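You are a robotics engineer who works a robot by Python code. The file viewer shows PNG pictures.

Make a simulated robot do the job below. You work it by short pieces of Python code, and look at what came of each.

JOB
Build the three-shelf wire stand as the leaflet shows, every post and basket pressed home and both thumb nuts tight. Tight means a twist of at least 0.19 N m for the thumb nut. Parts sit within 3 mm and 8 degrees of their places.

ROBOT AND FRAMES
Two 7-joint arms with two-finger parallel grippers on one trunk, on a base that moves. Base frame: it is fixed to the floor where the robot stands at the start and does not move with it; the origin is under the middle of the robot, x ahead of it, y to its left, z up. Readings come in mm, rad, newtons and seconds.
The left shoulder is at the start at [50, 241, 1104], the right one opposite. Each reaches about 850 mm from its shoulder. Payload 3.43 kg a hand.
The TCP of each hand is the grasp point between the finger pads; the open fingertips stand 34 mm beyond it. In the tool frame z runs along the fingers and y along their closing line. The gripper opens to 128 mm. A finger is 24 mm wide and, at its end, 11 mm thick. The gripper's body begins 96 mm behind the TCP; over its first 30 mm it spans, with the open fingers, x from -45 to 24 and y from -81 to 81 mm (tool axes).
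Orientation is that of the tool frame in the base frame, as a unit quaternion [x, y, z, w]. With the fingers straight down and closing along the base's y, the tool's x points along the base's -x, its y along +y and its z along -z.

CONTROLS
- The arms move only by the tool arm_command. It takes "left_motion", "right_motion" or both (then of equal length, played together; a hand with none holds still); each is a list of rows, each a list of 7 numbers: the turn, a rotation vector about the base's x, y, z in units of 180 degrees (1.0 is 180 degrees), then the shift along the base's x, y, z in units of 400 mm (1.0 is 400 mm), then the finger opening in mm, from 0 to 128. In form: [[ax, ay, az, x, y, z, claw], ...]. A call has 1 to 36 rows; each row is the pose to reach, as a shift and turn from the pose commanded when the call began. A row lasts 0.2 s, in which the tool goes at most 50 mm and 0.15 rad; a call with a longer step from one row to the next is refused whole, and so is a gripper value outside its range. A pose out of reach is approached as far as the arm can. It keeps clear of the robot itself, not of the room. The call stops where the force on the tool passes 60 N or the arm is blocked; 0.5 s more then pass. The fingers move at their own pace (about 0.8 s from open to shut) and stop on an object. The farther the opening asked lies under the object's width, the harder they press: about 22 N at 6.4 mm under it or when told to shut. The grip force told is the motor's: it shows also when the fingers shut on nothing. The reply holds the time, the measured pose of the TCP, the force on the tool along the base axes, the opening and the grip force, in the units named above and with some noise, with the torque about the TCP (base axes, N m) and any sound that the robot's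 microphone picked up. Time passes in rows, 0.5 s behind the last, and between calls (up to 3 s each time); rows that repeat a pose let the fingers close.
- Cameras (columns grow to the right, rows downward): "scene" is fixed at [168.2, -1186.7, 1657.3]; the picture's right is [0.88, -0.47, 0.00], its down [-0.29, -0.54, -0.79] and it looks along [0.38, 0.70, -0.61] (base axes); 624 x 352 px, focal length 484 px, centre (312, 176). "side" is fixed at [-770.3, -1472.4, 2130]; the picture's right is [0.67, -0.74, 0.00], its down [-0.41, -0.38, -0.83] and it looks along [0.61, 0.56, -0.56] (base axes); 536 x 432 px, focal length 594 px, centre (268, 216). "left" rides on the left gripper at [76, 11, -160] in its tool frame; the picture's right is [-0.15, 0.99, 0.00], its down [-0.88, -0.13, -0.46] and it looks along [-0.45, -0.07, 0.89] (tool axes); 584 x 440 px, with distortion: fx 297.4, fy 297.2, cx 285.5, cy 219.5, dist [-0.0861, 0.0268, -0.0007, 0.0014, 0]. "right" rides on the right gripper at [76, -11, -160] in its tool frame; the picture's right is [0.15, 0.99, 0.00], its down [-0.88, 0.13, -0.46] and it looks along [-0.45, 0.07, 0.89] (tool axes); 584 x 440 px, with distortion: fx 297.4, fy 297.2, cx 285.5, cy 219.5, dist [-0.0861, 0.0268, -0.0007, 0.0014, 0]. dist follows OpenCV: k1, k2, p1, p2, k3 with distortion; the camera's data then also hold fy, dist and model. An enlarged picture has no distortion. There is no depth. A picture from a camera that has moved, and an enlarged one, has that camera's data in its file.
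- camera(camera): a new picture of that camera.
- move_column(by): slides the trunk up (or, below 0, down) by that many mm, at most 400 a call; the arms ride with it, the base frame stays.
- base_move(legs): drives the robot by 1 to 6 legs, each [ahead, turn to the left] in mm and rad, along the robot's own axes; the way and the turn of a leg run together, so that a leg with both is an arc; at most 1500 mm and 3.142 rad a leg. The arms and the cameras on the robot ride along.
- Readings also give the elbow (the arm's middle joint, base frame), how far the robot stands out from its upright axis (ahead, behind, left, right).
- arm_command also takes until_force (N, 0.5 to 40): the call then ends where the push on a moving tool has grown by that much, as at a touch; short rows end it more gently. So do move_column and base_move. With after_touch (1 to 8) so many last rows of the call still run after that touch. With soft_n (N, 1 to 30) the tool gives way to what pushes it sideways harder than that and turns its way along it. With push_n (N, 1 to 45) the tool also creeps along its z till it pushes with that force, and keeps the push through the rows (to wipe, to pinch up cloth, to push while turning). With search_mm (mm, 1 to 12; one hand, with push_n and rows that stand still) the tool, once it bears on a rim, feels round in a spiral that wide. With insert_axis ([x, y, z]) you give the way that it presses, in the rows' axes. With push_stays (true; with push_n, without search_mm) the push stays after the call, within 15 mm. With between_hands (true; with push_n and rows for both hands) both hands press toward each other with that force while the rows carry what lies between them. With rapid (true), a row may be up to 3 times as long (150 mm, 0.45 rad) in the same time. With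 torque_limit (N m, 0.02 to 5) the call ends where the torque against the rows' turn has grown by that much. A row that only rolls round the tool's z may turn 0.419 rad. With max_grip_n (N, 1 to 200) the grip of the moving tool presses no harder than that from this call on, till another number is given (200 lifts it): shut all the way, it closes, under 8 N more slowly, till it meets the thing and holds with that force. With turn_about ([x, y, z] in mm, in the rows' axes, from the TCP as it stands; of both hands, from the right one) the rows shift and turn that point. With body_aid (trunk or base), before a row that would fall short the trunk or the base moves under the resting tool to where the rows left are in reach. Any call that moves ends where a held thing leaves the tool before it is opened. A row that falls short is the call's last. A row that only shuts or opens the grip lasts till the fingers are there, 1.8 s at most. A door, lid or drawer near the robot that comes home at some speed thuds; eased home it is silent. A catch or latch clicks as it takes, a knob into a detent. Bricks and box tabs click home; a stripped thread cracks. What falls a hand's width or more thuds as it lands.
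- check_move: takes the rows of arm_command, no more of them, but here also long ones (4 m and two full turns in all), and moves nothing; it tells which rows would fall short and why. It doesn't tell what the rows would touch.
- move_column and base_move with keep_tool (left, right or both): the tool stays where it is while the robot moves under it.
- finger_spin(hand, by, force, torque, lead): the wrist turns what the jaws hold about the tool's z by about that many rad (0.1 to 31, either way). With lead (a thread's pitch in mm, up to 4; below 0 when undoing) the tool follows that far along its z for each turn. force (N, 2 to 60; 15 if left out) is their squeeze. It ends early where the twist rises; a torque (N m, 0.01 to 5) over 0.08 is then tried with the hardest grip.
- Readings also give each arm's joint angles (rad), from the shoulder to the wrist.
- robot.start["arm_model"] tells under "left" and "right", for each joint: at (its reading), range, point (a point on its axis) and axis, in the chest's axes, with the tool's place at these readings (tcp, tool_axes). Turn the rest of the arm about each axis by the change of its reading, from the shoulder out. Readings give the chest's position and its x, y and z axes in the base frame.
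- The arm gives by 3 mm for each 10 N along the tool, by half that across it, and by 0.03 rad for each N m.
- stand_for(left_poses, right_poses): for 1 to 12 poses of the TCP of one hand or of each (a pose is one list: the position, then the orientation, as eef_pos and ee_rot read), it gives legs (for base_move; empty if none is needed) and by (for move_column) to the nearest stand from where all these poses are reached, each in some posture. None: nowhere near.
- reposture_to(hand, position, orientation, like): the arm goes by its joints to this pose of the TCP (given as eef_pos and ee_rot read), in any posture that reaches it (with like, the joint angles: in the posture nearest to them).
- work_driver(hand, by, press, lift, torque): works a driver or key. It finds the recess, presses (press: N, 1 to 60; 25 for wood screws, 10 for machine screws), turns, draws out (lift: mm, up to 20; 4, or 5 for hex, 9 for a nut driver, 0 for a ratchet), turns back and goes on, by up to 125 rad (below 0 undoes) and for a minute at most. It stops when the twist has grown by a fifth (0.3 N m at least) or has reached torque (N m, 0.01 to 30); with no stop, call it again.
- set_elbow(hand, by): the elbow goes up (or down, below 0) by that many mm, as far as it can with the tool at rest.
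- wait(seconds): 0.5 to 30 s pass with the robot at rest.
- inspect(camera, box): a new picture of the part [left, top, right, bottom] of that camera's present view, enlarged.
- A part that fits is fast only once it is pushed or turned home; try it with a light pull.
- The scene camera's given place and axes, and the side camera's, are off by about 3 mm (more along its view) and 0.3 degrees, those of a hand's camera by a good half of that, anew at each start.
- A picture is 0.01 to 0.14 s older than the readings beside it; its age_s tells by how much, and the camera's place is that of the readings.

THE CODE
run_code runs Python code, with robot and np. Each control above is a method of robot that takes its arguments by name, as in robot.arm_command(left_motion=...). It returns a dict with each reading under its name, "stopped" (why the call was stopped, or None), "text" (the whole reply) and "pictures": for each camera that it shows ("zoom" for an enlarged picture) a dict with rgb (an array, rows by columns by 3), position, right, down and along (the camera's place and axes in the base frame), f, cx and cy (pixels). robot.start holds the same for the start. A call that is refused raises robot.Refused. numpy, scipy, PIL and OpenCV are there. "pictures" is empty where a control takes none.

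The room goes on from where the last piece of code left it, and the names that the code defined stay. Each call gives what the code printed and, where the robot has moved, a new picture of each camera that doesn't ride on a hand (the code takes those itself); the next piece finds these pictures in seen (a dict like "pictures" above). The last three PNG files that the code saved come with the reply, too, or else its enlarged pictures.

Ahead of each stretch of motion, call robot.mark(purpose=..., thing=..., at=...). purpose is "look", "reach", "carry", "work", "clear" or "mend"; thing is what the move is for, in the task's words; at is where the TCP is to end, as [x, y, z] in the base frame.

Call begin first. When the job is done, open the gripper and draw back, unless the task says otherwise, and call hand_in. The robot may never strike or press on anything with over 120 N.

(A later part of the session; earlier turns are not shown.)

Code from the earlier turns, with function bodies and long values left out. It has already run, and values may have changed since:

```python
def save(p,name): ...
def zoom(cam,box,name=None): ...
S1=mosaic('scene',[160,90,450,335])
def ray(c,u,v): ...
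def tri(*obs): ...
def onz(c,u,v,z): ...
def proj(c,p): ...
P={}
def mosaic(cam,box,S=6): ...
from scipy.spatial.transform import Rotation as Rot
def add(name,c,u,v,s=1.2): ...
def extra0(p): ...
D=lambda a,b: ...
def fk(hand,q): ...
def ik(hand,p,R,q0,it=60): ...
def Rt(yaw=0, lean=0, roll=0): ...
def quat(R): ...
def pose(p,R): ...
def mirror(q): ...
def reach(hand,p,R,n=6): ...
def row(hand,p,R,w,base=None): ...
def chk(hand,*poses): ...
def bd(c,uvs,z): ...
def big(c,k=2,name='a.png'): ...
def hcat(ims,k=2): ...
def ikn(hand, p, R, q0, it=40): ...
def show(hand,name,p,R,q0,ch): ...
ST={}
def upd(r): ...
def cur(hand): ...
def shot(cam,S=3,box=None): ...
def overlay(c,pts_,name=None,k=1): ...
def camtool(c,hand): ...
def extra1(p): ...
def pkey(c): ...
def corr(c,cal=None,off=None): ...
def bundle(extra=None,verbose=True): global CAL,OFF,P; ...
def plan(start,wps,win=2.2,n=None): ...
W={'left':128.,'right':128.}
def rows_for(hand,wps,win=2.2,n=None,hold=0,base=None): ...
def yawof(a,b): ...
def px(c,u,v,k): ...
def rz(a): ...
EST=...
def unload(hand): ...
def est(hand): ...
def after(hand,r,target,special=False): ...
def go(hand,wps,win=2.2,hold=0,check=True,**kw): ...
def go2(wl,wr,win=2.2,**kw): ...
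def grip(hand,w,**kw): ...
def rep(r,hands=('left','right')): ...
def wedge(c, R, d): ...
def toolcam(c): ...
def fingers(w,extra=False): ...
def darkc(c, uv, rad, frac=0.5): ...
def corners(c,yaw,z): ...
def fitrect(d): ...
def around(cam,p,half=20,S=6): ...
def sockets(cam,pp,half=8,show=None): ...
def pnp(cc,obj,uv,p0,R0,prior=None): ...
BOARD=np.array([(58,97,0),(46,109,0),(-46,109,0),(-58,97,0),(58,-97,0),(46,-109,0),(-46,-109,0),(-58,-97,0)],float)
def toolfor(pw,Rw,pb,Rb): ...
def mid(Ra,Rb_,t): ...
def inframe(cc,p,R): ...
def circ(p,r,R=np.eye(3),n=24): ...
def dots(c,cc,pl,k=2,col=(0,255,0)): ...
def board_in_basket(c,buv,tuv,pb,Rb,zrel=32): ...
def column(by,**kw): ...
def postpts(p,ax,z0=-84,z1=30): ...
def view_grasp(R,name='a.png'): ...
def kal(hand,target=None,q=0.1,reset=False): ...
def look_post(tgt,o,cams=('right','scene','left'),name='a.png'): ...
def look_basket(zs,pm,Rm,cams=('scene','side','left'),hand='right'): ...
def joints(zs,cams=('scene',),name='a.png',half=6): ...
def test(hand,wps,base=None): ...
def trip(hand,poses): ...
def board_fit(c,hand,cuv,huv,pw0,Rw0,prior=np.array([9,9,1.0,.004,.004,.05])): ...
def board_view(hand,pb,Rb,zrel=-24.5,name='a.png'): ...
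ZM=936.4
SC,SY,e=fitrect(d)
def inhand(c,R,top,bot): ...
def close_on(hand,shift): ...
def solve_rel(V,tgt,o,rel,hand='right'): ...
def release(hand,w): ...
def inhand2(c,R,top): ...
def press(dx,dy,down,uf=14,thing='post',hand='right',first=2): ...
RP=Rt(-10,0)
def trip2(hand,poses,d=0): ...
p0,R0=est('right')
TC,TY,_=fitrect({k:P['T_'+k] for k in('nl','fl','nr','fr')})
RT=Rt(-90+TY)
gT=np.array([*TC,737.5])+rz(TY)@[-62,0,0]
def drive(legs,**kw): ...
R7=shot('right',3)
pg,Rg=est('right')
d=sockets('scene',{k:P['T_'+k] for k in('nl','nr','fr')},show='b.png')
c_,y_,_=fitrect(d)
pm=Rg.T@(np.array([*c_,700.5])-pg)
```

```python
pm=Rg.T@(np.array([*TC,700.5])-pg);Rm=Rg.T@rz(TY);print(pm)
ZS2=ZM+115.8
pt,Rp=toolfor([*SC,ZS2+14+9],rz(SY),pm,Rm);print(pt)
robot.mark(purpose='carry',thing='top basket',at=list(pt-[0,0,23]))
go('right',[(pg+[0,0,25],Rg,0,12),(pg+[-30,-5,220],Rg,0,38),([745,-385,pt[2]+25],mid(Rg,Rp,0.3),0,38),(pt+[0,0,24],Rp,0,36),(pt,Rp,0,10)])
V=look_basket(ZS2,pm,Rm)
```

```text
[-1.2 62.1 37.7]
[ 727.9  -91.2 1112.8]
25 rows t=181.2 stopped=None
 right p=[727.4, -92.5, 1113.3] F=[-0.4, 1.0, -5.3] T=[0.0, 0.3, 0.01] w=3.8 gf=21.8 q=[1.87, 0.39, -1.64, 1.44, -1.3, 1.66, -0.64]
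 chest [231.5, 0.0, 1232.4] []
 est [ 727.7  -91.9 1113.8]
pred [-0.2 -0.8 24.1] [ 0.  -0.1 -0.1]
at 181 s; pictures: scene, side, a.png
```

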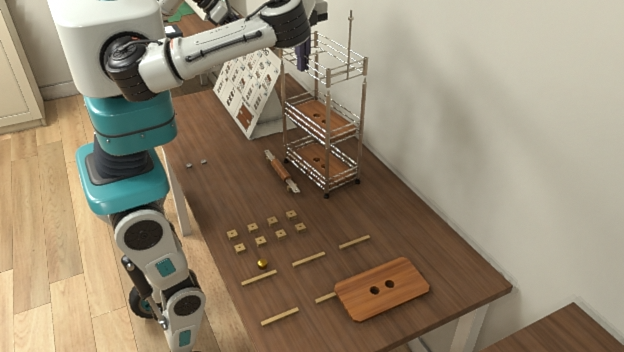

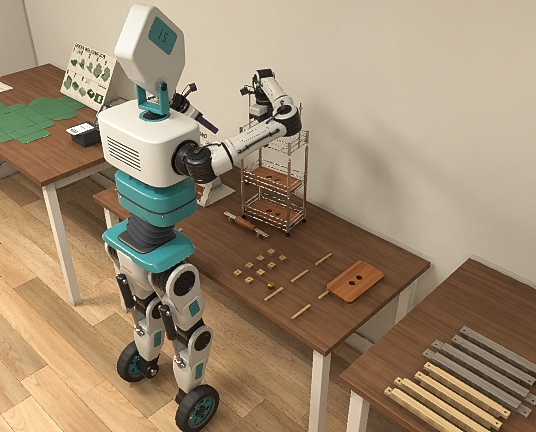

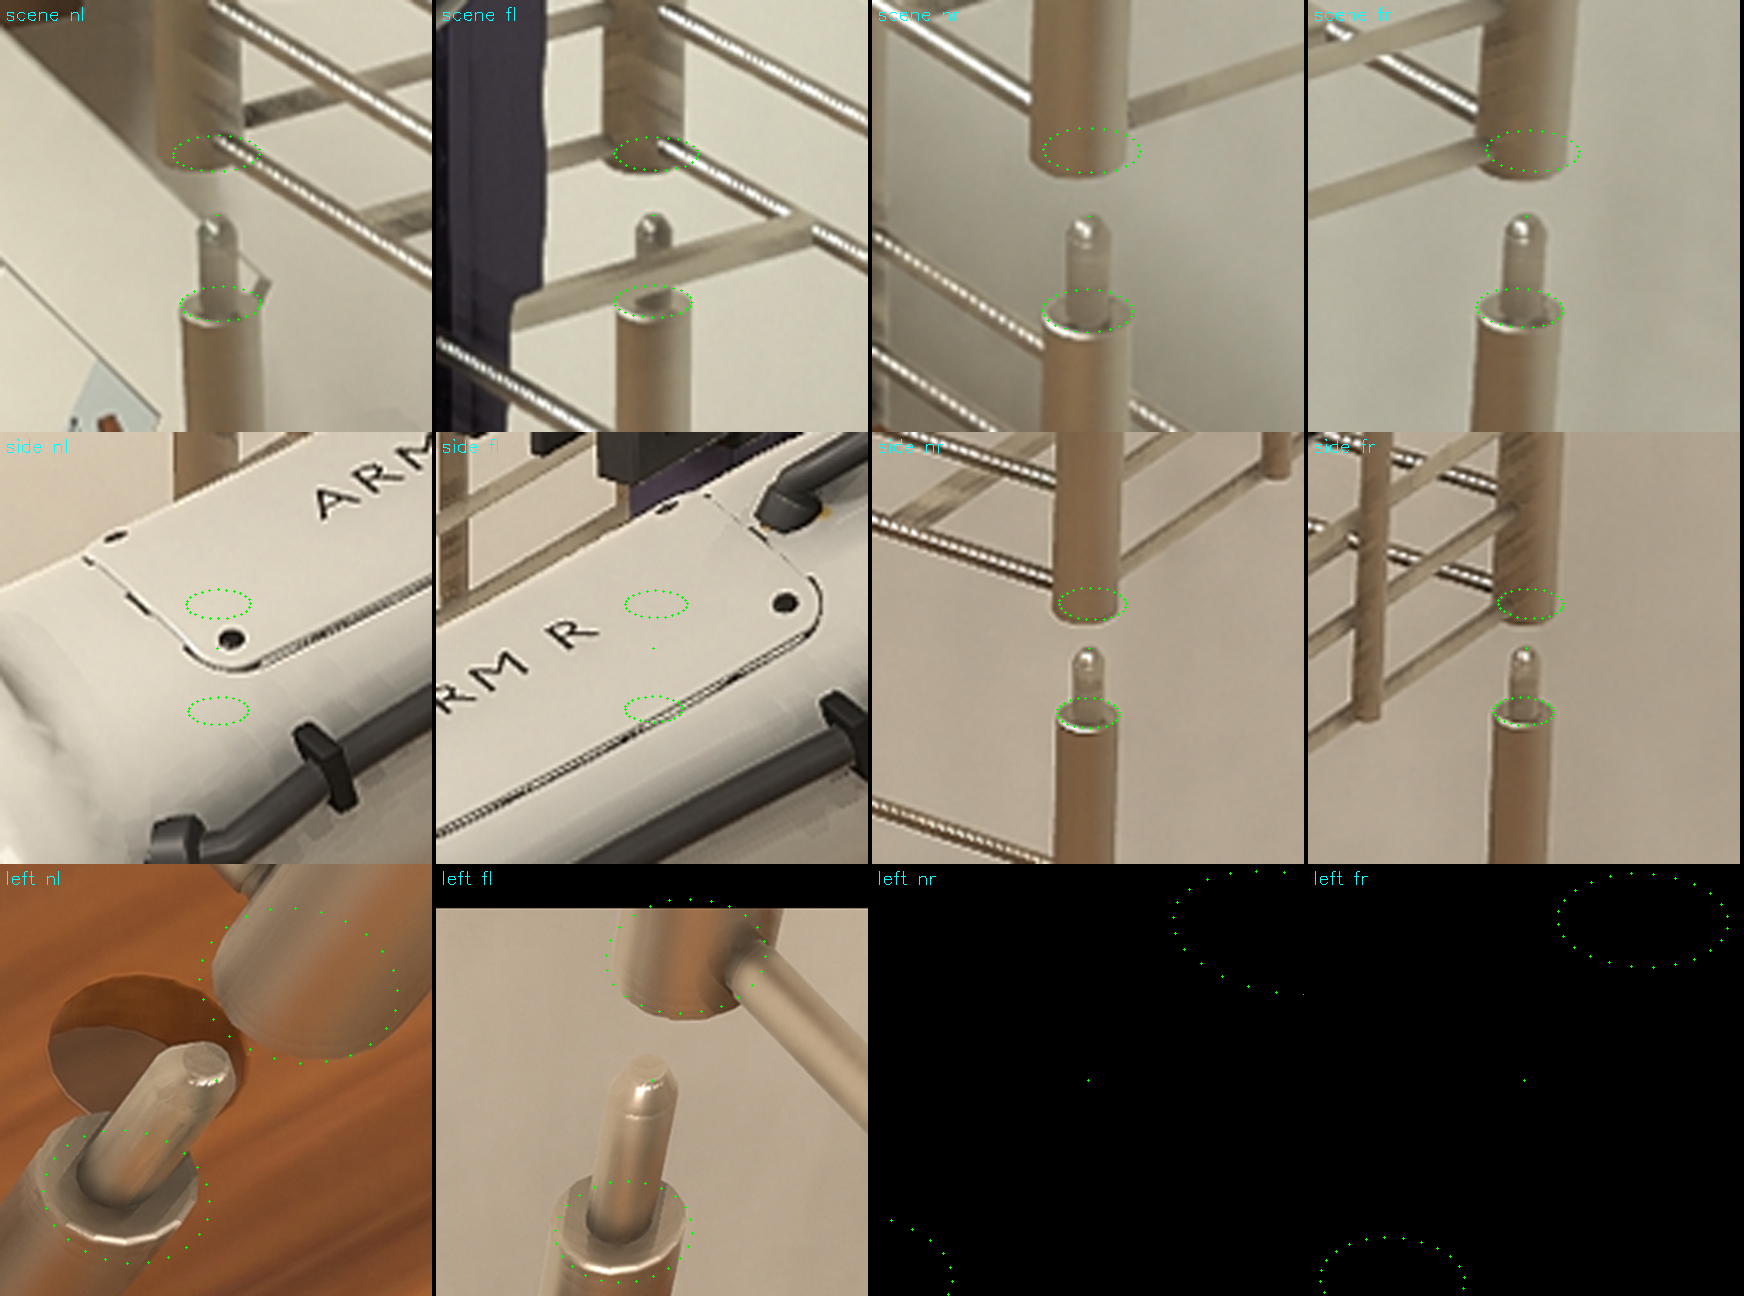

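```python
def solve_basket(V,zs,pm,Rm,rel):
    A=[];b=[];C=corners(SC,SY,zs+23);c0=np.array([*SC,zs+23])
    for (cam,n),dv in rel.items():
        c=V[cam,n];cc=corr(c);k=432/c['rgb'].shape[0];q=C[n]
        J=np.array([(proj(cc,q+e)-proj(cc,q))*k for e in np.eye(3)]).T
        G=np.hstack([np.eye(3),np.array([np.cross(e,q-c0) for e in np.eye(3)]).T*np.pi/180])
        w=1 if cam!='left' else 0.6
        A.append(J@G*w);b+=[w*v for v in dv]
    A=np.vstack(A+[np.diag([0,0,0,1,1,1])]);b=np.array(b+[0,0,0.]);x=np.linalg.lstsq(A,b,rcond=None)[0]
    p,R=est('right');off=p+R@pm-[*SC,zs]+x[:3];rot=np.degrees(Rot.from_matrix(R@Rm@rz(-SY)).as_rotvec())+x[3:]
    print('off',off,'rot',np.round(rot,2).tolist(),'res',A@x-b);return off,rot
off,rot=solve_basket(V,ZS2,pm,Rm,{('scene','nl'):(-18,-3),('scene','fl'):(-14,1),('scene','nr'):(-13,1),('scene','fr'):(-8,4),('side','nr'):(-6,0),('side','fr'):(-2,1),('left','nl'):(25,12),('left','fl'):(17,13)})
```

```text
Traceback (most recent call last):
  File "code80", line 13, in <module>
    off,rot=solve_basket(V,ZS2,pm,Rm,{('scene','nl'):(-18,-3),('scene','fl'):(-14,1),('scene','nr'):(-13,1),('scene','fr'):(-8,4),('side','nr'):(-6,0),('side','fr'):(-2,1),('left','nl'):(25,12),('left','fl'):(17,13)})
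            ~~~~~~~~~~~~^^^^^^^^^^^^^^^^^^^^^^^^^^^^^^^^^^^^^^^^^^^^^^^^^^^^^^^^^^^^^^^^^^^^^^^^^^^^^^^^^^^^^^^^^^^^^^^^^^^^^^^^^^^^^^^^^^^^^^^^^^^^^^^^^^^^^^^^^^^^^^^^^^^^^^^^^^^^^^^^^^^^^^^^^^^^^^^^^^^^^^^^^^^^^^^^^
  File "code80", line 10, in solve_basket
    A=np.vstack(A+[np.diag([0,0,0,1,1,1])]);b=np.array(b+[0,0,0.]);x=np.linalg.lstsq(A,b,rcond=None)[0]
                                                                     ~~~~~~~~~~~~~~~^^^^^^^^^^^^^^^^
numpy.linalg.LinAlgError: Incompatible dimensions
at 181 s; pictures: none, as the robot has not moved
```

```python
def solve_basket(V,zs,pm,Rm,rel):
    A=[];b=[];C=corners(SC,SY,zs+23);c0=np.array([*SC,zs+23])
    for (cam,n),dv in rel.items():
        c=V[cam,n];cc=corr(c);k=432/c['rgb'].shape[0];q=C[n]
        J=np.array([(proj(cc,q+e)-proj(cc,q))*k for e in np.eye(3)]).T
        G=np.hstack([np.eye(3),np.array([np.cross(e,q-c0) for e in np.eye(3)]).T*np.pi/180])
        w=1 if cam!='left' else 0.6
        A.append(J@G*w);b+=[w*v for v in dv]
    A=np.vstack(A+[np.eye(6)[3:]]);b=np.array(b+[0,0,0.]);x=np.linalg.lstsq(A,b,rcond=None)[0]
    p,R=est('right');off=p+R@pm-[*SC,zs]+x[:3];rot=np.degrees(Rot.from_matrix(R@Rm@rz(-SY)).as_rotvec())+x[3:]
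    print('off',off,'rot',np.round(rot,2).tolist(),'res',A@x-b);return off,rot
off,rot=solve_basket(V,ZS2,pm,Rm,{('scene','nl'):(-18,-3),('scene','fl'):(-14,1),('scene','nr'):(-13,1),('scene','fr'):(-8,4),('side','nr'):(-6,0),('side','fr'):(-2,1),('left','nl'):(25,12),('left','fl'):(17,13)})
```

```text
off [-2.3 -0.9 24.6] rot [0.07, 0.16, 0.01] res [ 4.8  0.8  1.3 -0.4  1.5 -1.2 -3.5 -1.3  0.5  1.1 -4.   2.1  2.3  1.2 -1.5 -0.3  0.1  0.3  0.1]
at 181 s; pictures: none, as the robot has not moved
```

```python
p0,R0=est('right');p1=p0+[2.2,0.8,0];R1=rz(-0.12)@R0
robot.mark(purpose='work',thing='top basket',at=list(p1-[0,0,24]))
r=go('right',[(p1-[0,0,4],R1,0,3),(p1-[0,0,31.5],R1,0,3.5)],win=1,until_force=26)
joints(ZS2,('scene','side','left'))
```

```text
11 rows t=183.6 stopped=None
 right p=[728.7, -91.4, 1088.5] F=[-1.3, -3.0, 8.5] T=[-0.31, 0.34, -0.02] w=3.8 gf=21.2 q=[1.85, 0.39, -1.68, 1.46, -1.32, 1.61, -0.64]
 chest [230.1, 0.0, 1230.2] ['heard: snap']
 est [ 729.9  -91.1 1082.3]
at 184 s; pictures: scene, side, a.png
```

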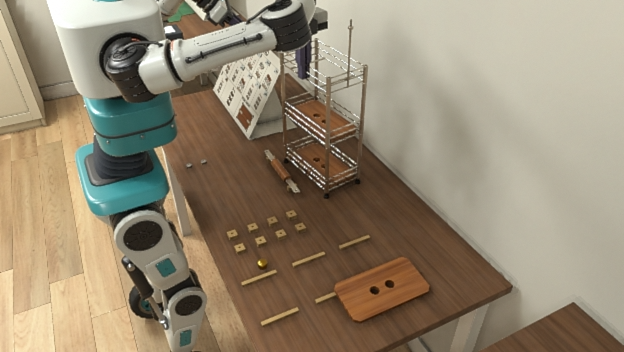

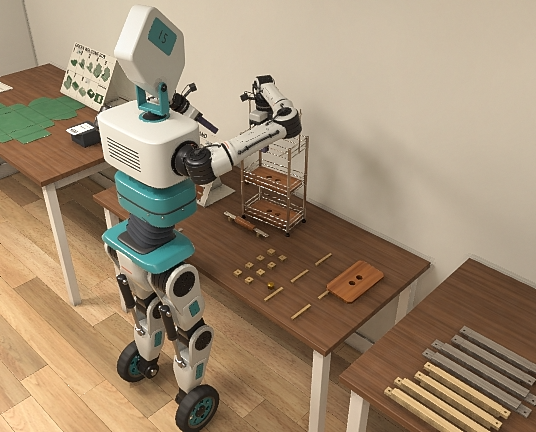

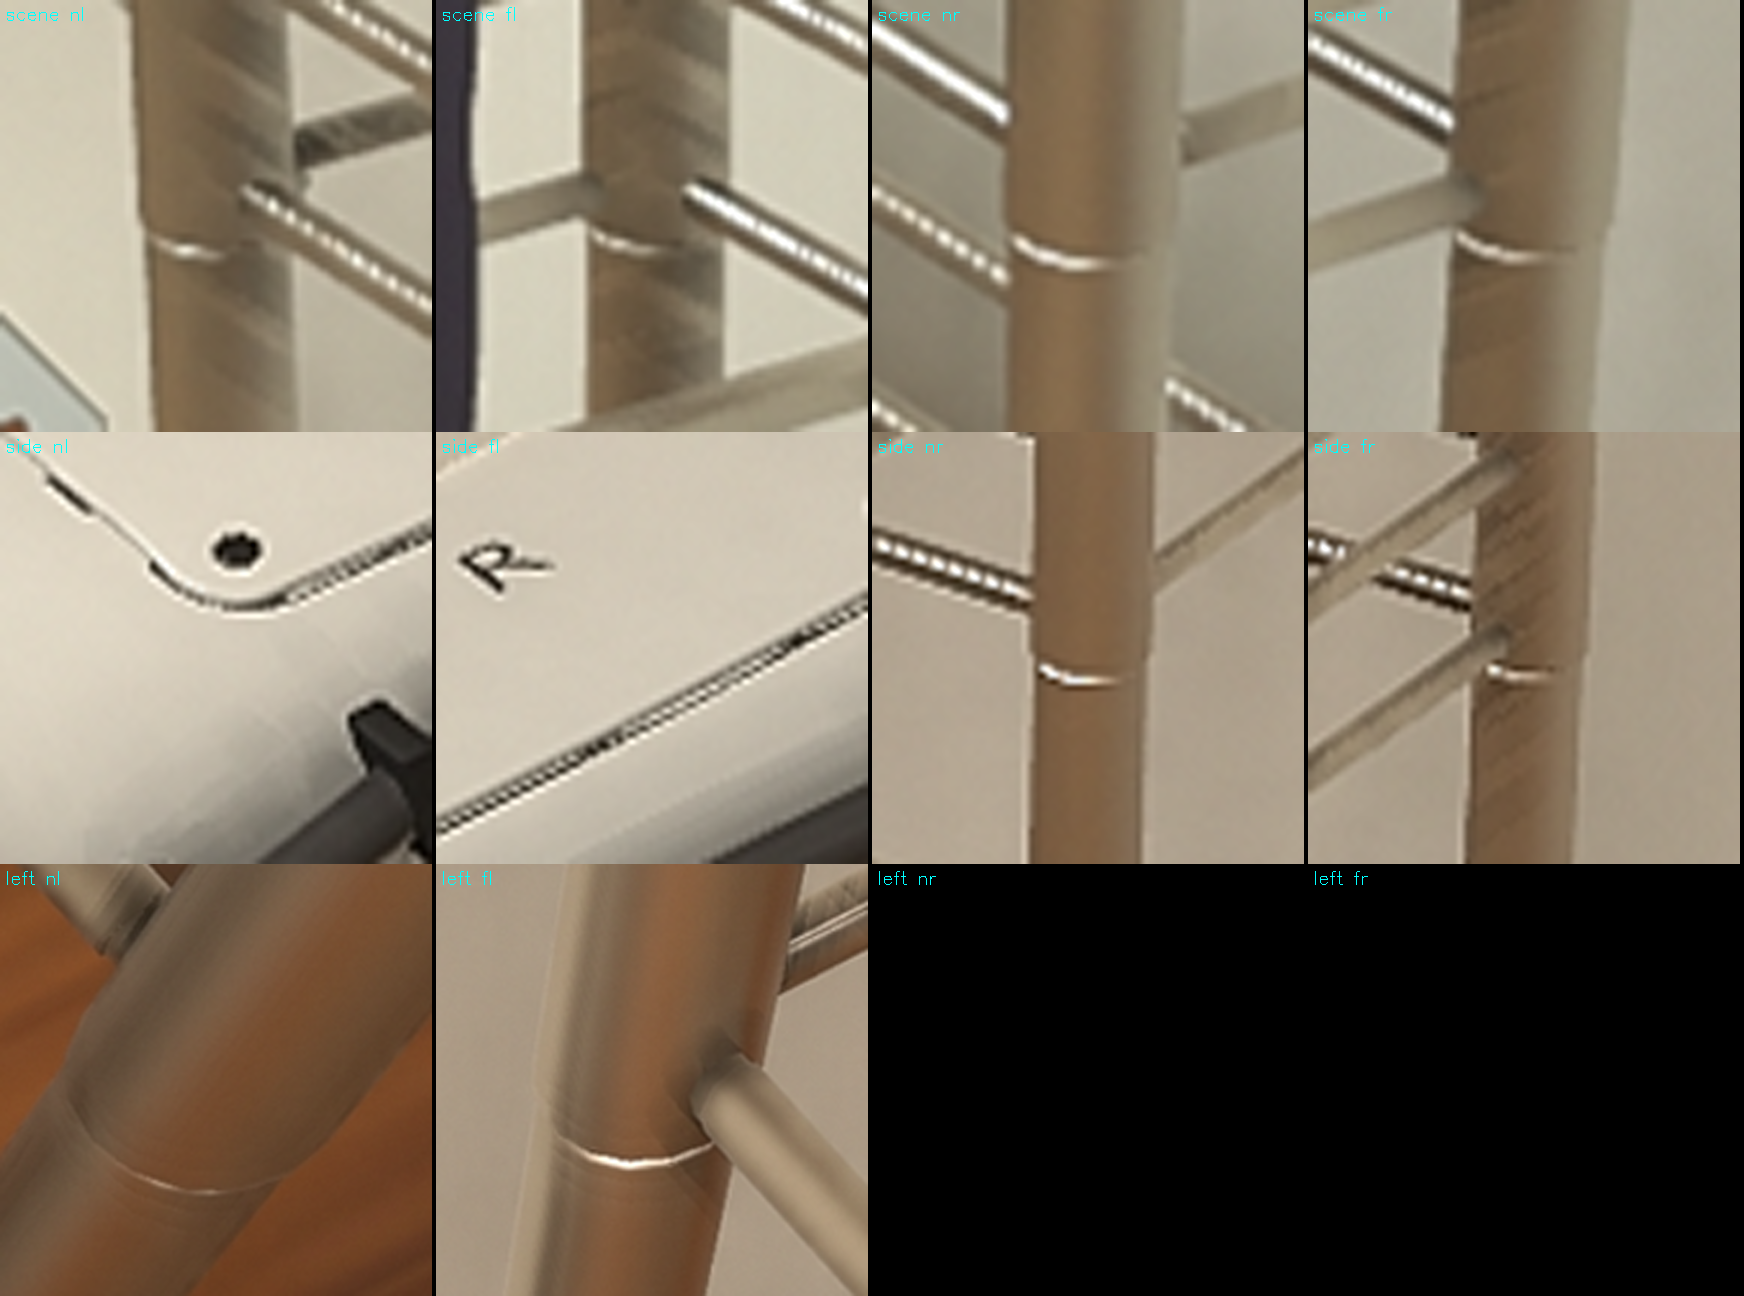

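```python
p0,R0=est('right')
ax=rz(SY)@[0,1,0];R1=Rot.from_rotvec(ax*np.radians(1.8)).as_matrix()@R0
r=go('right',[(p0-[0,0,4],R1,0,3)],win=1,until_force=22)
joints(ZS2,('scene','left'))
```

```text
3 rows t=184.4 stopped=None
 right p=[728.8, -91.4, 1088.5] F=[-3.1, -2.7, 15.1] T=[-0.04, -0.24, 0.02] w=3.8 gf=22.0 q=[1.85, 0.39, -1.67, 1.45, -1.32, 1.61, -0.64]
 chest [229.5, -0.2, 1231.2] []
 est [ 729.9  -91.1 1078.3]
at 184 s; pictures: scene, side, a.png
```

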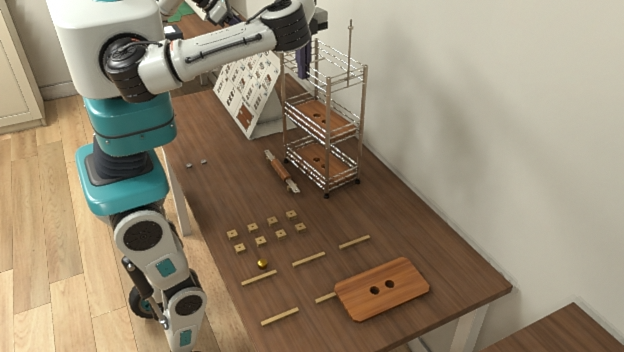

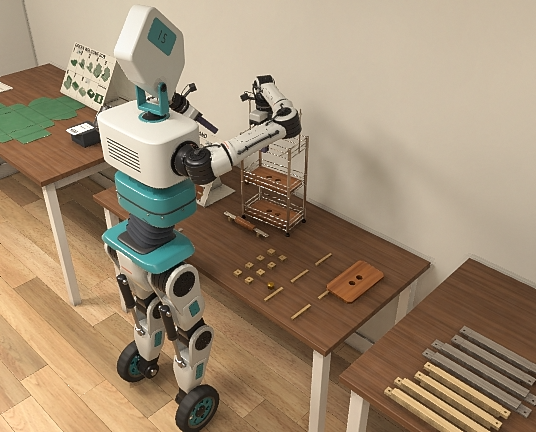

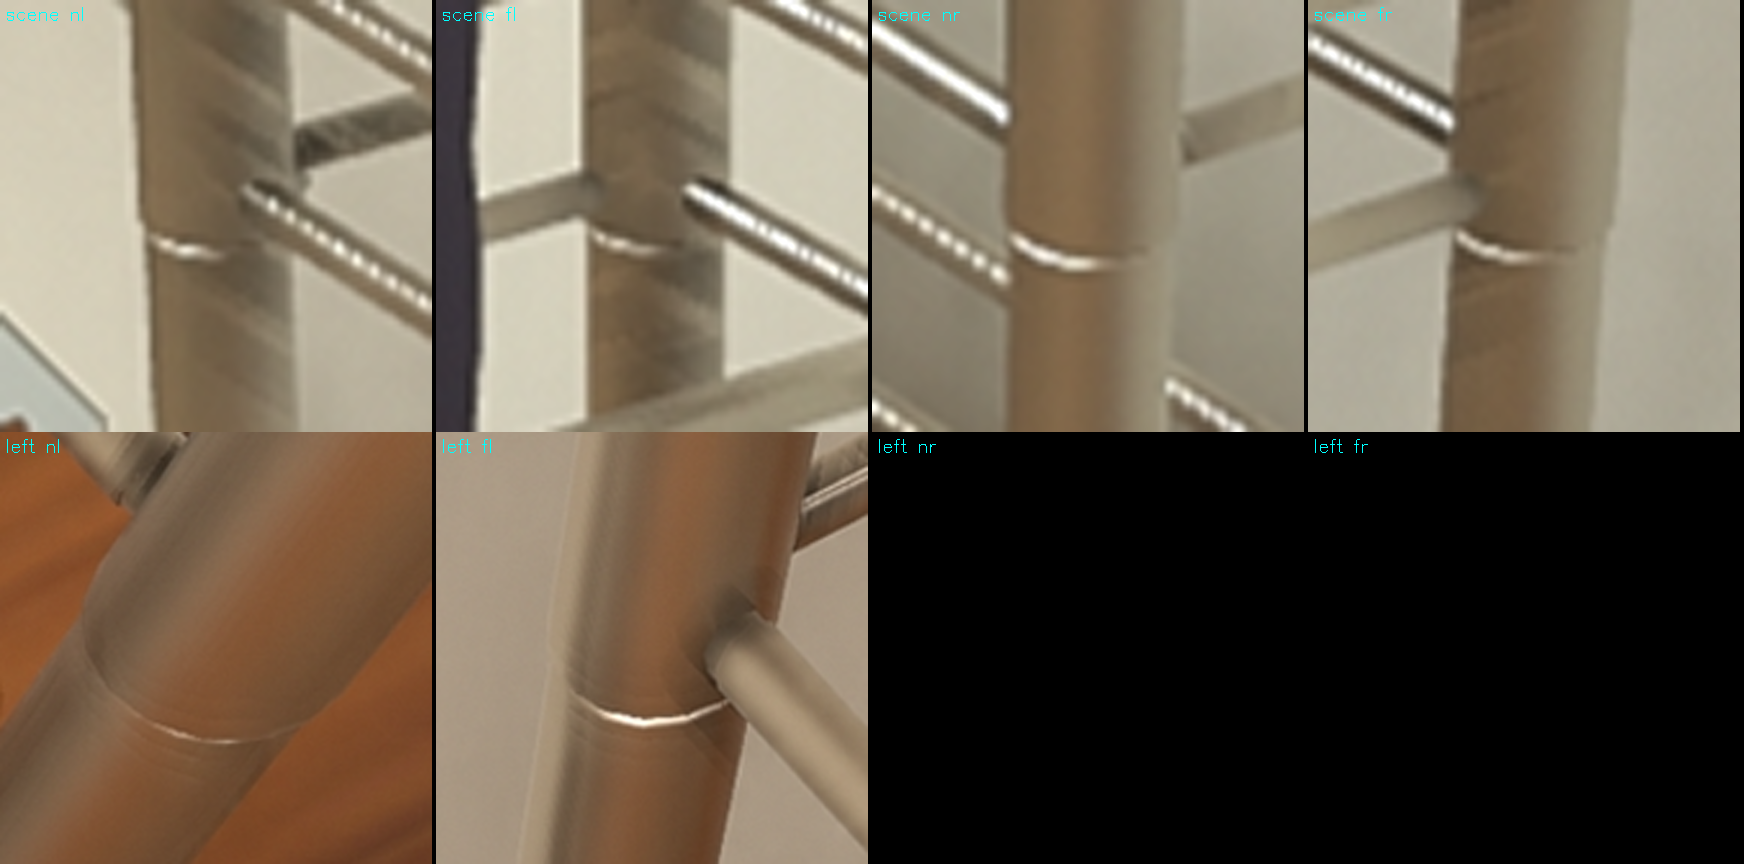

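```python
uvs=[(1612,1203),(1617,1175),(1490,1012),(1450,1003),(1200,1393),(1160,1377),(1047,1195),(1058,1161)]
pC,RC,e=pnp(corr(S1),list(BOARD)+[[0,22,0],[0,-22,0]],uvs+[(1379,1164),(1288,1202)],np.array([684,-584,716.]),rz(-91.4));print(pC,np.degrees(Rot.from_matrix(RC).as_euler('ZYX')),e)
print((P['hole1']+P['hole2'])/2)
pC=(P['hole1']+P['hole2'])/2
RCn=rz(-91.4)@Rot.from_euler('y',4.6,degrees=True).as_matrix()
ZT2=ZS2+50
for name,Rrel,ys in(('top',Rt(180,-45),(-150,-215)),('under',Rt(0,45),(-85,-88))):
    Rg_=RCn@Rrel;g_=wedge(pC,Rg_,8);Rp_=rz(SY)@Rrel;pt_=wedge([*SC,ZT2+25],Rp_,8)
    poses=[([729,-92,1160],Rt(-83)),([640,-300,1080],Rt(ys[0])),([660,-500,900],Rt(ys[1],-25 if name=='top' else 25)),(g_+[0,0,60],Rg_),(g_,Rg_),(g_+[0,0,100],Rg_),([640,-400,1000],mid(Rg_,Rp_,0.45)),([640,-130,1170],Rp_),(pt_+[0,0,15],Rp_),(pt_-[0,0,58],Rp_)]
    rows=[];prev=np.zeros(3)
    for p,R in poses:
        rw=row('right',p,R,33,est('right'));v=np.array(rw[:3]);n=np.linalg.norm(v);alt=v*(1-2/n) if n>1e-6 else v
        if np.linalg.norm(alt-prev)<np.linalg.norm(v-prev): v=alt
        prev=v;rows.append([float(a) for a in v]+rw[3:])
    print(name,robot.check_move(right_motion=rows)['text'][:300])
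```

```text
[ 685.8 -582.8  713.8] [-91.8   5.    1. ] 3.165755466419114
[ 684.7 -584.1  716.6]
top right hand would fall short: row 8 (row 8: joint 4 at its end (1 is at the shoulder); short by 240.0 mm and 0.733 rad; another posture of the arm reaches the last pose; with body_aid the robot looks for a place from which the rows are in reach)
under right hand would fall short: row 8 (row 8: joint 4 at its end (1 is at the shoulder); short by 239.0 mm and 0.733 rad; another posture of the arm reaches the last pose; with body_aid the robot looks for a place from which the rows are in reach)
at 184 s; pictures: scene, side
```

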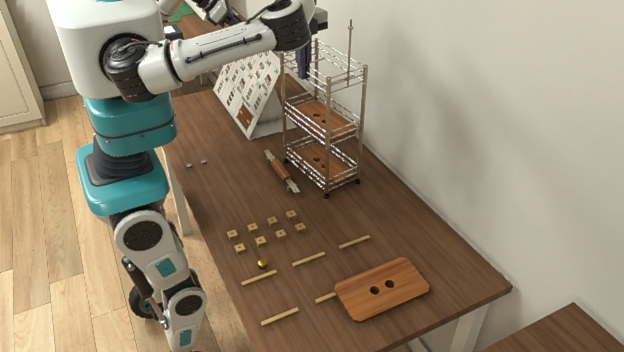

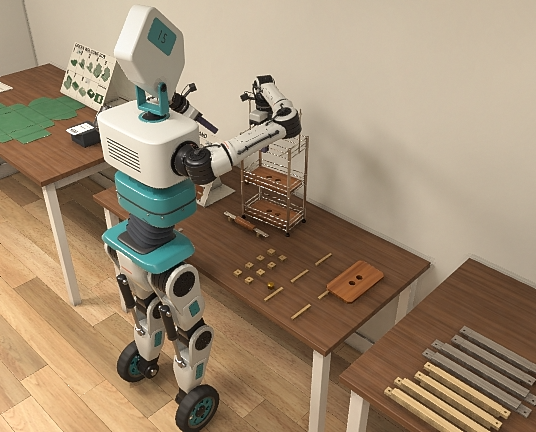

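```python
robot.mark(purpose='clear',thing='top basket',at=[729,-92,1160])
p0,R0=est('right');Ru=Rt(-90+SY);p1=np.array([728.8,-91.6,1088.0])
r=robot.arm_command(right_motion=[row('right',p1,Ru,0,(p0,R0)),row('right',p1,Ru,26,(p0,R0)),row('right',p1,Ru,26,(p0,R0)),row('right',p1,Ru,26,(p0,R0))]);W['right']=26;rep(r,('right',));kal('right',(p1,Ru),q=0.5)
RCg=RCn@Rt(0,45);gC=wedge(pC,RCg,8);print(gC,RCg[:,2])
robot.mark(purpose='reach',thing='third board',at=list(gC))
go('right',[(p1+[0,0,62],Ru,28,28),([660,-110,1160],Ru,33,40),([640,-330,1040],Rt(-88,18),33,45),(gC+[0,0,55],RCg,33,45)])
R8=shot('right',3,[0,0,584,330]);overlay(R8,{'h1':P['hole1'],'h2':P['hole2'],**{str(i):pC+RCn@b for i,b in enumerate(BOARD)}},'a.png')
```

```text
t=185.7 stopped=None
 right p=[728.6, -91.9, 1086.9] F=[-0.2, 0.4, 0.2] T=[0.0, -0.01, 0.03] w=25.7 gf=0.0 q=[1.84, 0.39, -1.67, 1.45, -1.31, 1.61, -0.64]
 chest [231.5, 0.4, 1229.5] ['left_mean force: [0.1, 0.04, -0.07]', 'right_mean force: [-0.08, 0.01, 0.07]']
[ 685.  -571.2  742.3] [-0.  -0.6 -0.8]
20 rows t=190.3 stopped=None
 right p=[685.3, -571.7, 797.1] F=[-0.4, -0.3, -0.1] T=[-0.03, 0.01, -0.02] w=32.9 gf=0.0 q=[1.38, 0.92, -2.18, 1.29, -2.15, 1.21, -0.8]
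 chest [231.4, 0.7, 1232.4] []
 est [ 685.2 -571.5  797.2]
at 190 s; pictures: scene, side, a.png
```

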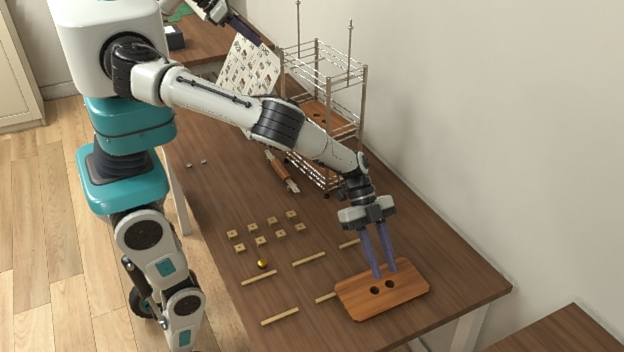

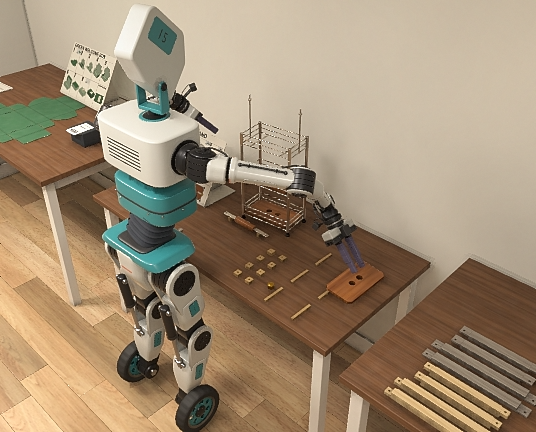

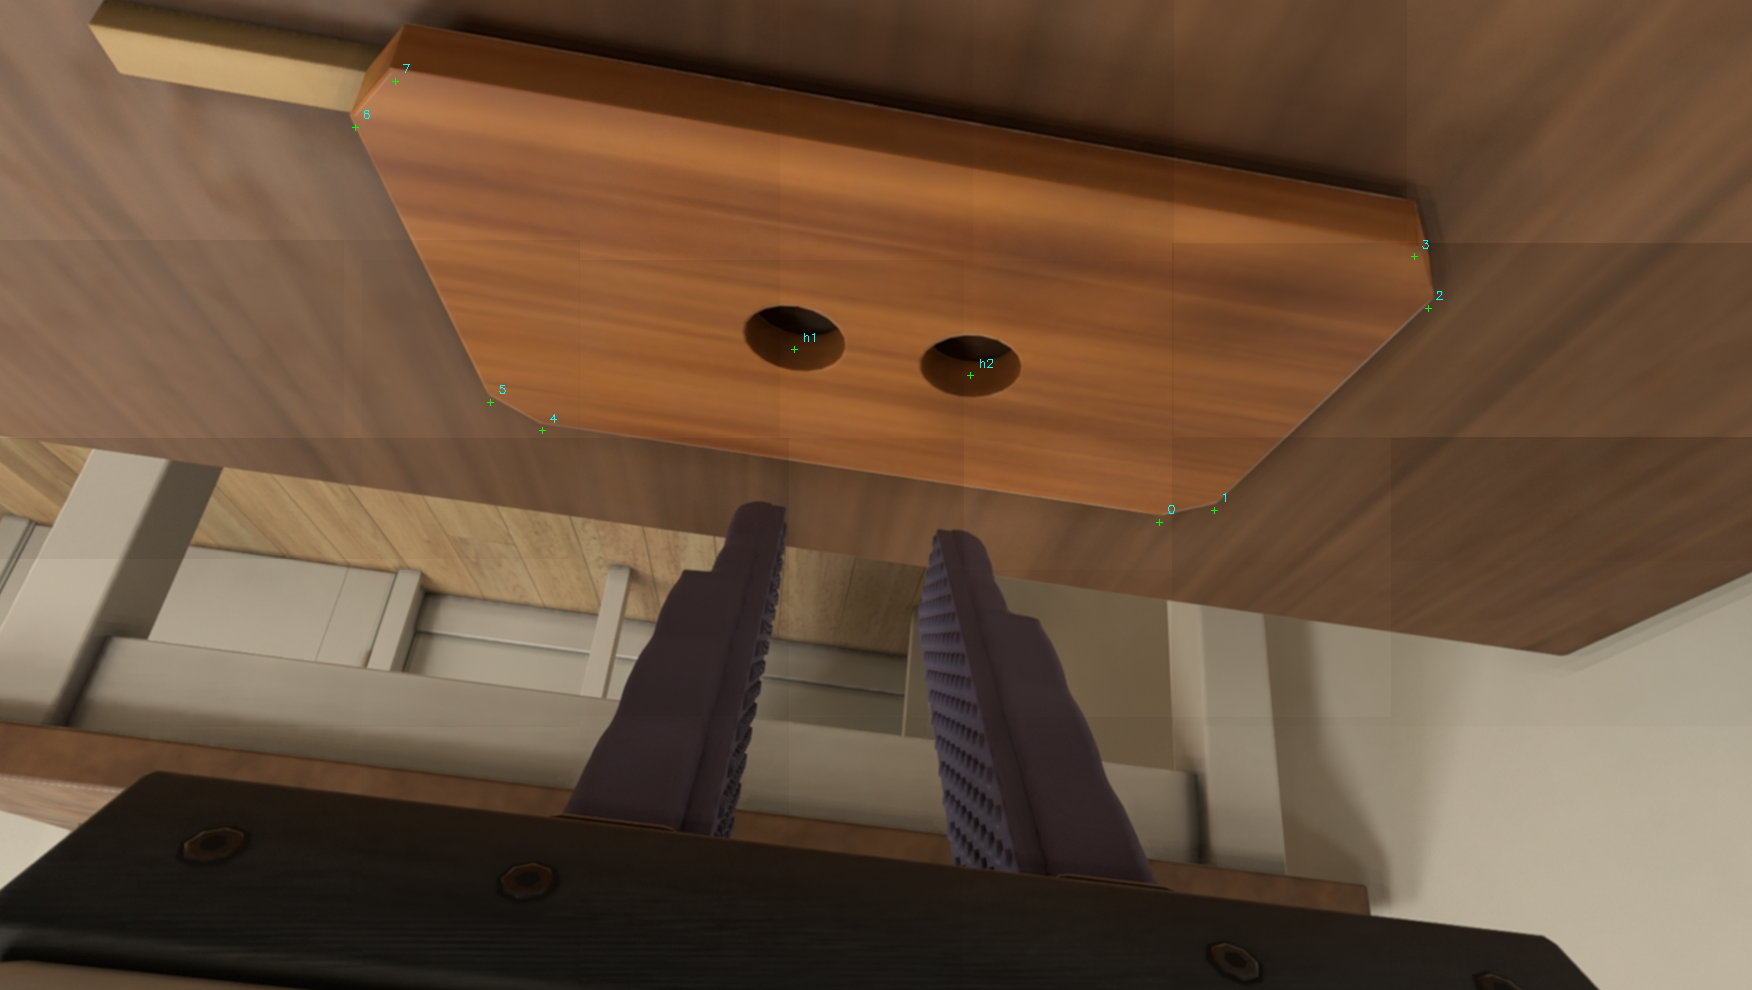

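```python
pw,Rw=board_fit(R8,'right',{0:(1161,516),1:(1217,504),2:(1433,299),3:(1419,247),4:(541,424),5:(489,395),6:(351,115),7:(391,68)},{1:(970,367.5),-1:(794.5,339.5)},pC,RCn,prior=np.array([9,9,9,.05,.05,.05]))
Rrel=Rt(0,45);RCg=Rw@Rrel
gC=pw+Rw@wedge([0,0,0],Rrel,8.0);print(gC)
n=Rw[:,2]
go('right',[(gC+14*n,RCg,33,22),(gC,RCg,33,7)],win=1.6)
grip('right',0)
R9=shot('right',3,[0,0,584,330]);save(R9,'a.png')
Sa=around('scene',pw,25);big(Sa,3,'b.png')
```

```text
board [ 685.6 -583.8  717.4] [-91.4   4.7   0.1] 0.9579991046026066
[ 685.9 -570.3  743.1]
6 rows t=191.8 stopped=None
 right p=[686.4, -569.2, 742.9] F=[-0.1, 0.1, 0.1] T=[-0.02, 0.0, -0.01] w=32.9 gf=0.1 q=[1.23, 0.81, -2.17, 1.1, -2.14, 1.11, -0.78]
 chest [231.5, 0.7, 1232.4] []
 est [ 686.1 -569.8  743. ]
t=192.6 stopped=None
 right p=[686.3, -569.2, 742.9] F=[-0.9, -0.7, -0.5] T=[-0.02, 0.03, -0.03] w=18.3 gf=21.6 q=[1.23, 0.81, -2.17, 1.1, -2.14, 1.11, -0.78]
 chest [231.4, 0.7, 1232.4] ['left_mean force: [0.21, 0.06, -0.03]', 'right_mean force: [-0.14, 0.0, 0.12]']
at 193 s; pictures: scene, side, a.png, b.png
```

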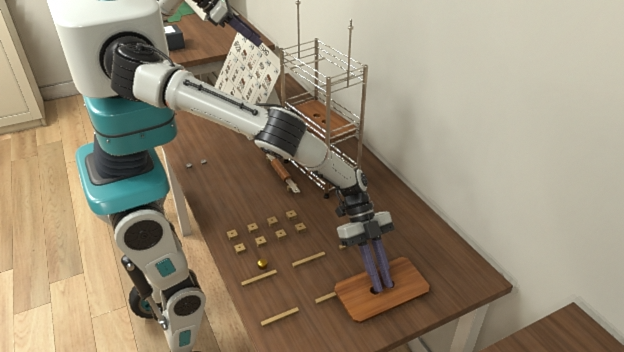

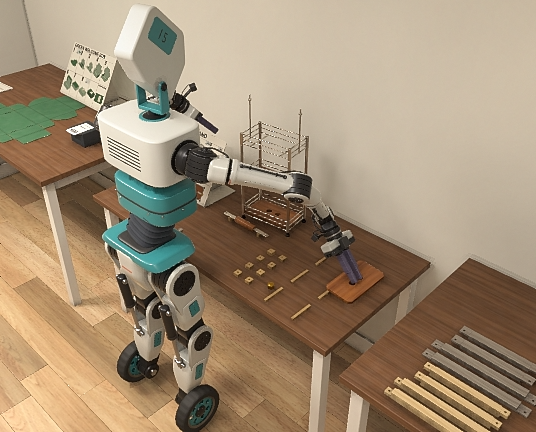

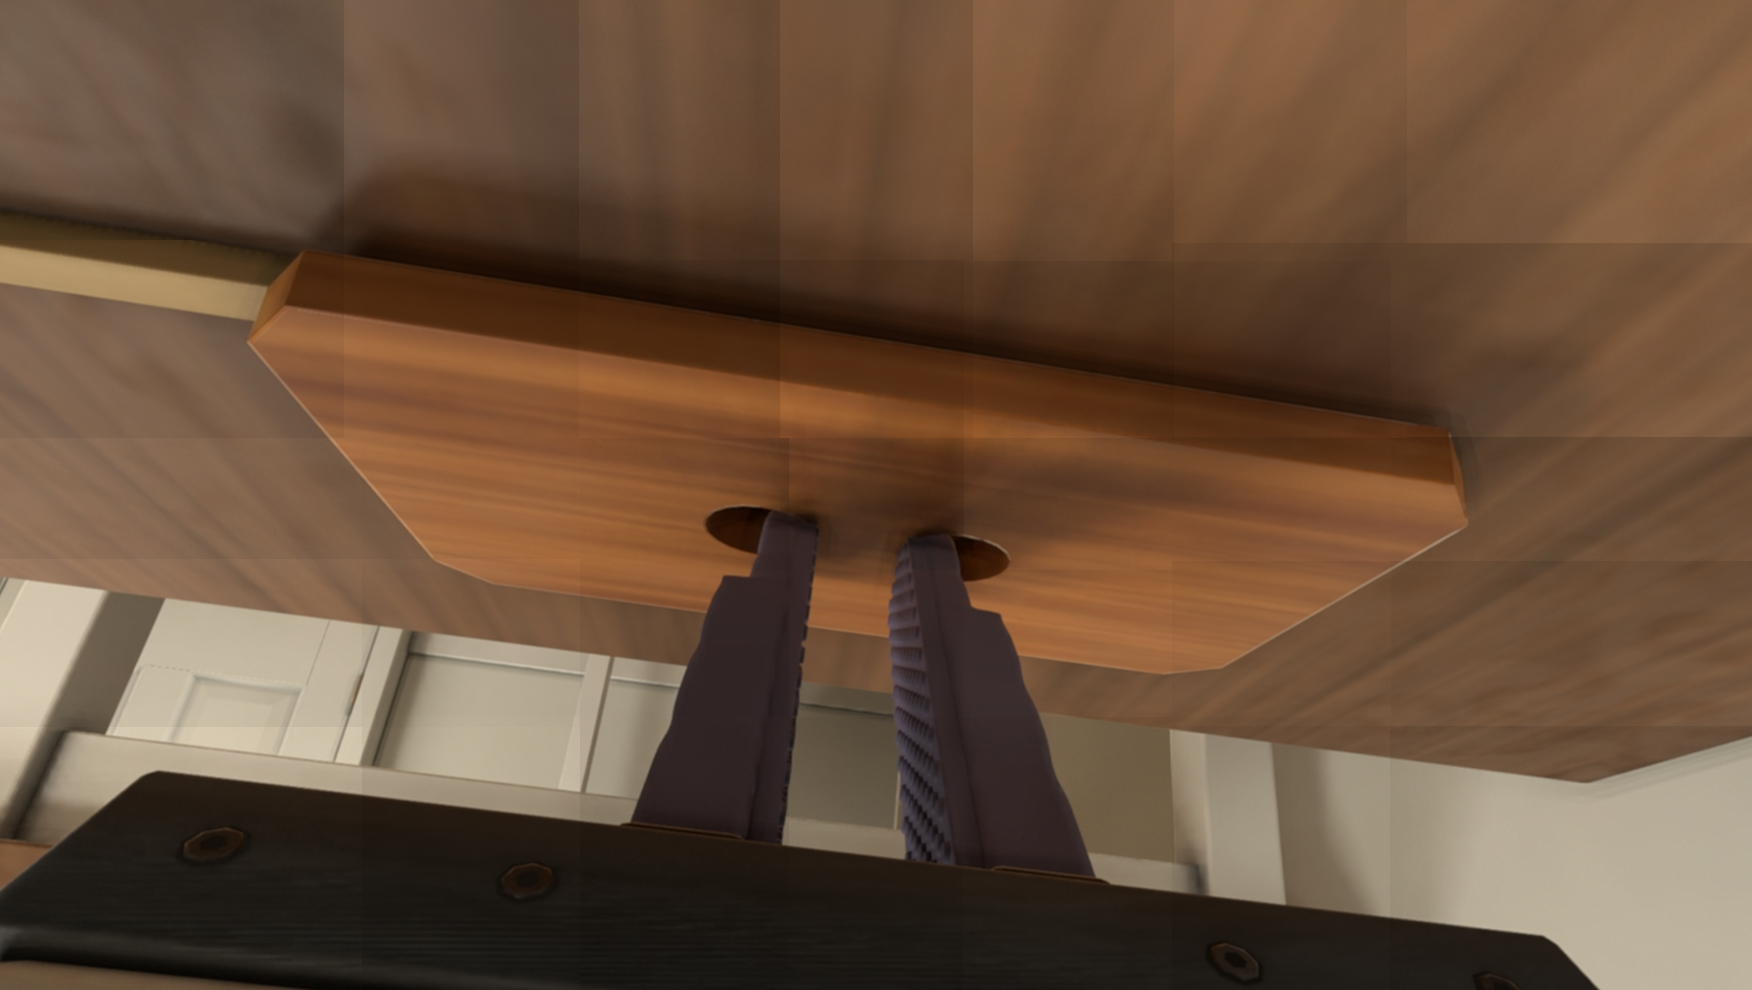

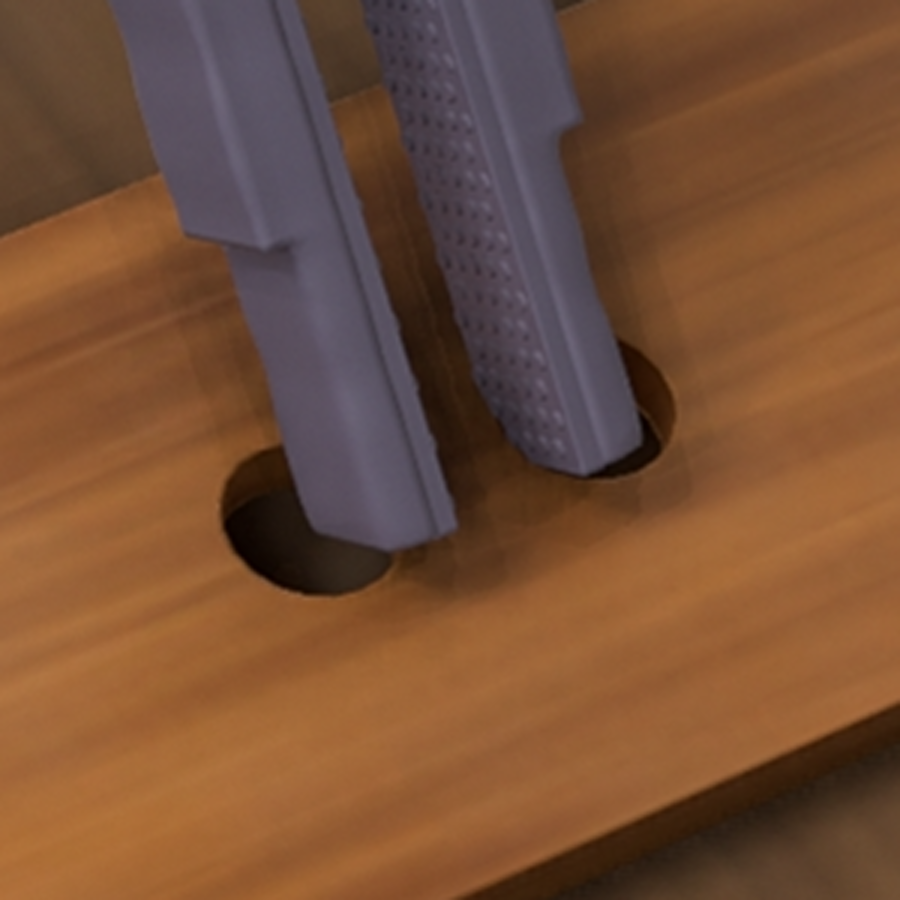

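```python
pb,Rb,e=pnp(toolcam(R9),BOARD,[(1163,674),(1224,667),(1467,523),(1454,484),(493,584),(437,562),(248,342),(286,306)],RCg.T@(pw-gC),Rrel.T);print(pb,np.degrees(Rot.from_matrix(Rrel@Rb).as_rotvec()),e)
ZT2=ZS2+49.6
d=sockets('scene',corners(SC,SY,ZT2),show='b.png');d2=sockets('side',corners(SC,SY,ZT2));print(fitrect(d),fitrect(d2))
ent=np.array([*SC,ZT2+25])+rz(SY)@[-80,0,0]
pt,Rp=toolfor(ent,rz(SY),pb,Rb);print(pt)
p0,R0=est('right')
robot.mark(purpose='carry',thing='third board',at=list(pt+rz(SY)@[80,0,-58]))
go('right',[(p0+14*n,R0,0,8),(p0+[0,0,70],R0,0,30),([680,-480,1020],mid(R0,Rp,0.55),0,36),([690,-330,pt[2]+12],mid(R0,Rp,0.92),0,36),(pt+[3,-30,3],Rp,0,36),(pt,Rp,0,16)],win=2.6)
R10=shot('right',3,[0,0,584,330]);save(R10,'a.png')
```

```text
[ 6.3 -0.2 28.7] [-0.1  0.1  0.1] 1.4378413119696916
(array([789.4, -84.8]), np.float64(7.098010109612083), np.float64(0.16687693780681911)) (array([789.6, -84.4]), np.float64(7.088490552739101), np.float64(0.30079044606026173))
[ 694.6  -96.3 1151.5]
27 rows t=198.3 stopped=None
 right p=[693.3, -96.6, 1151.7] F=[-1.3, 0.4, -1.1] T=[-0.04, 0.04, 0.02] w=18.6 gf=22.3 q=[2.07, 0.66, -1.73, 2.29, -1.97, 1.38, -1.56]
 chest [231.4, 0.2, 1232.4] []
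 est [ 694.   -96.4 1151.6]
at 198 s; pictures: scene, side, b.png, a.png
```

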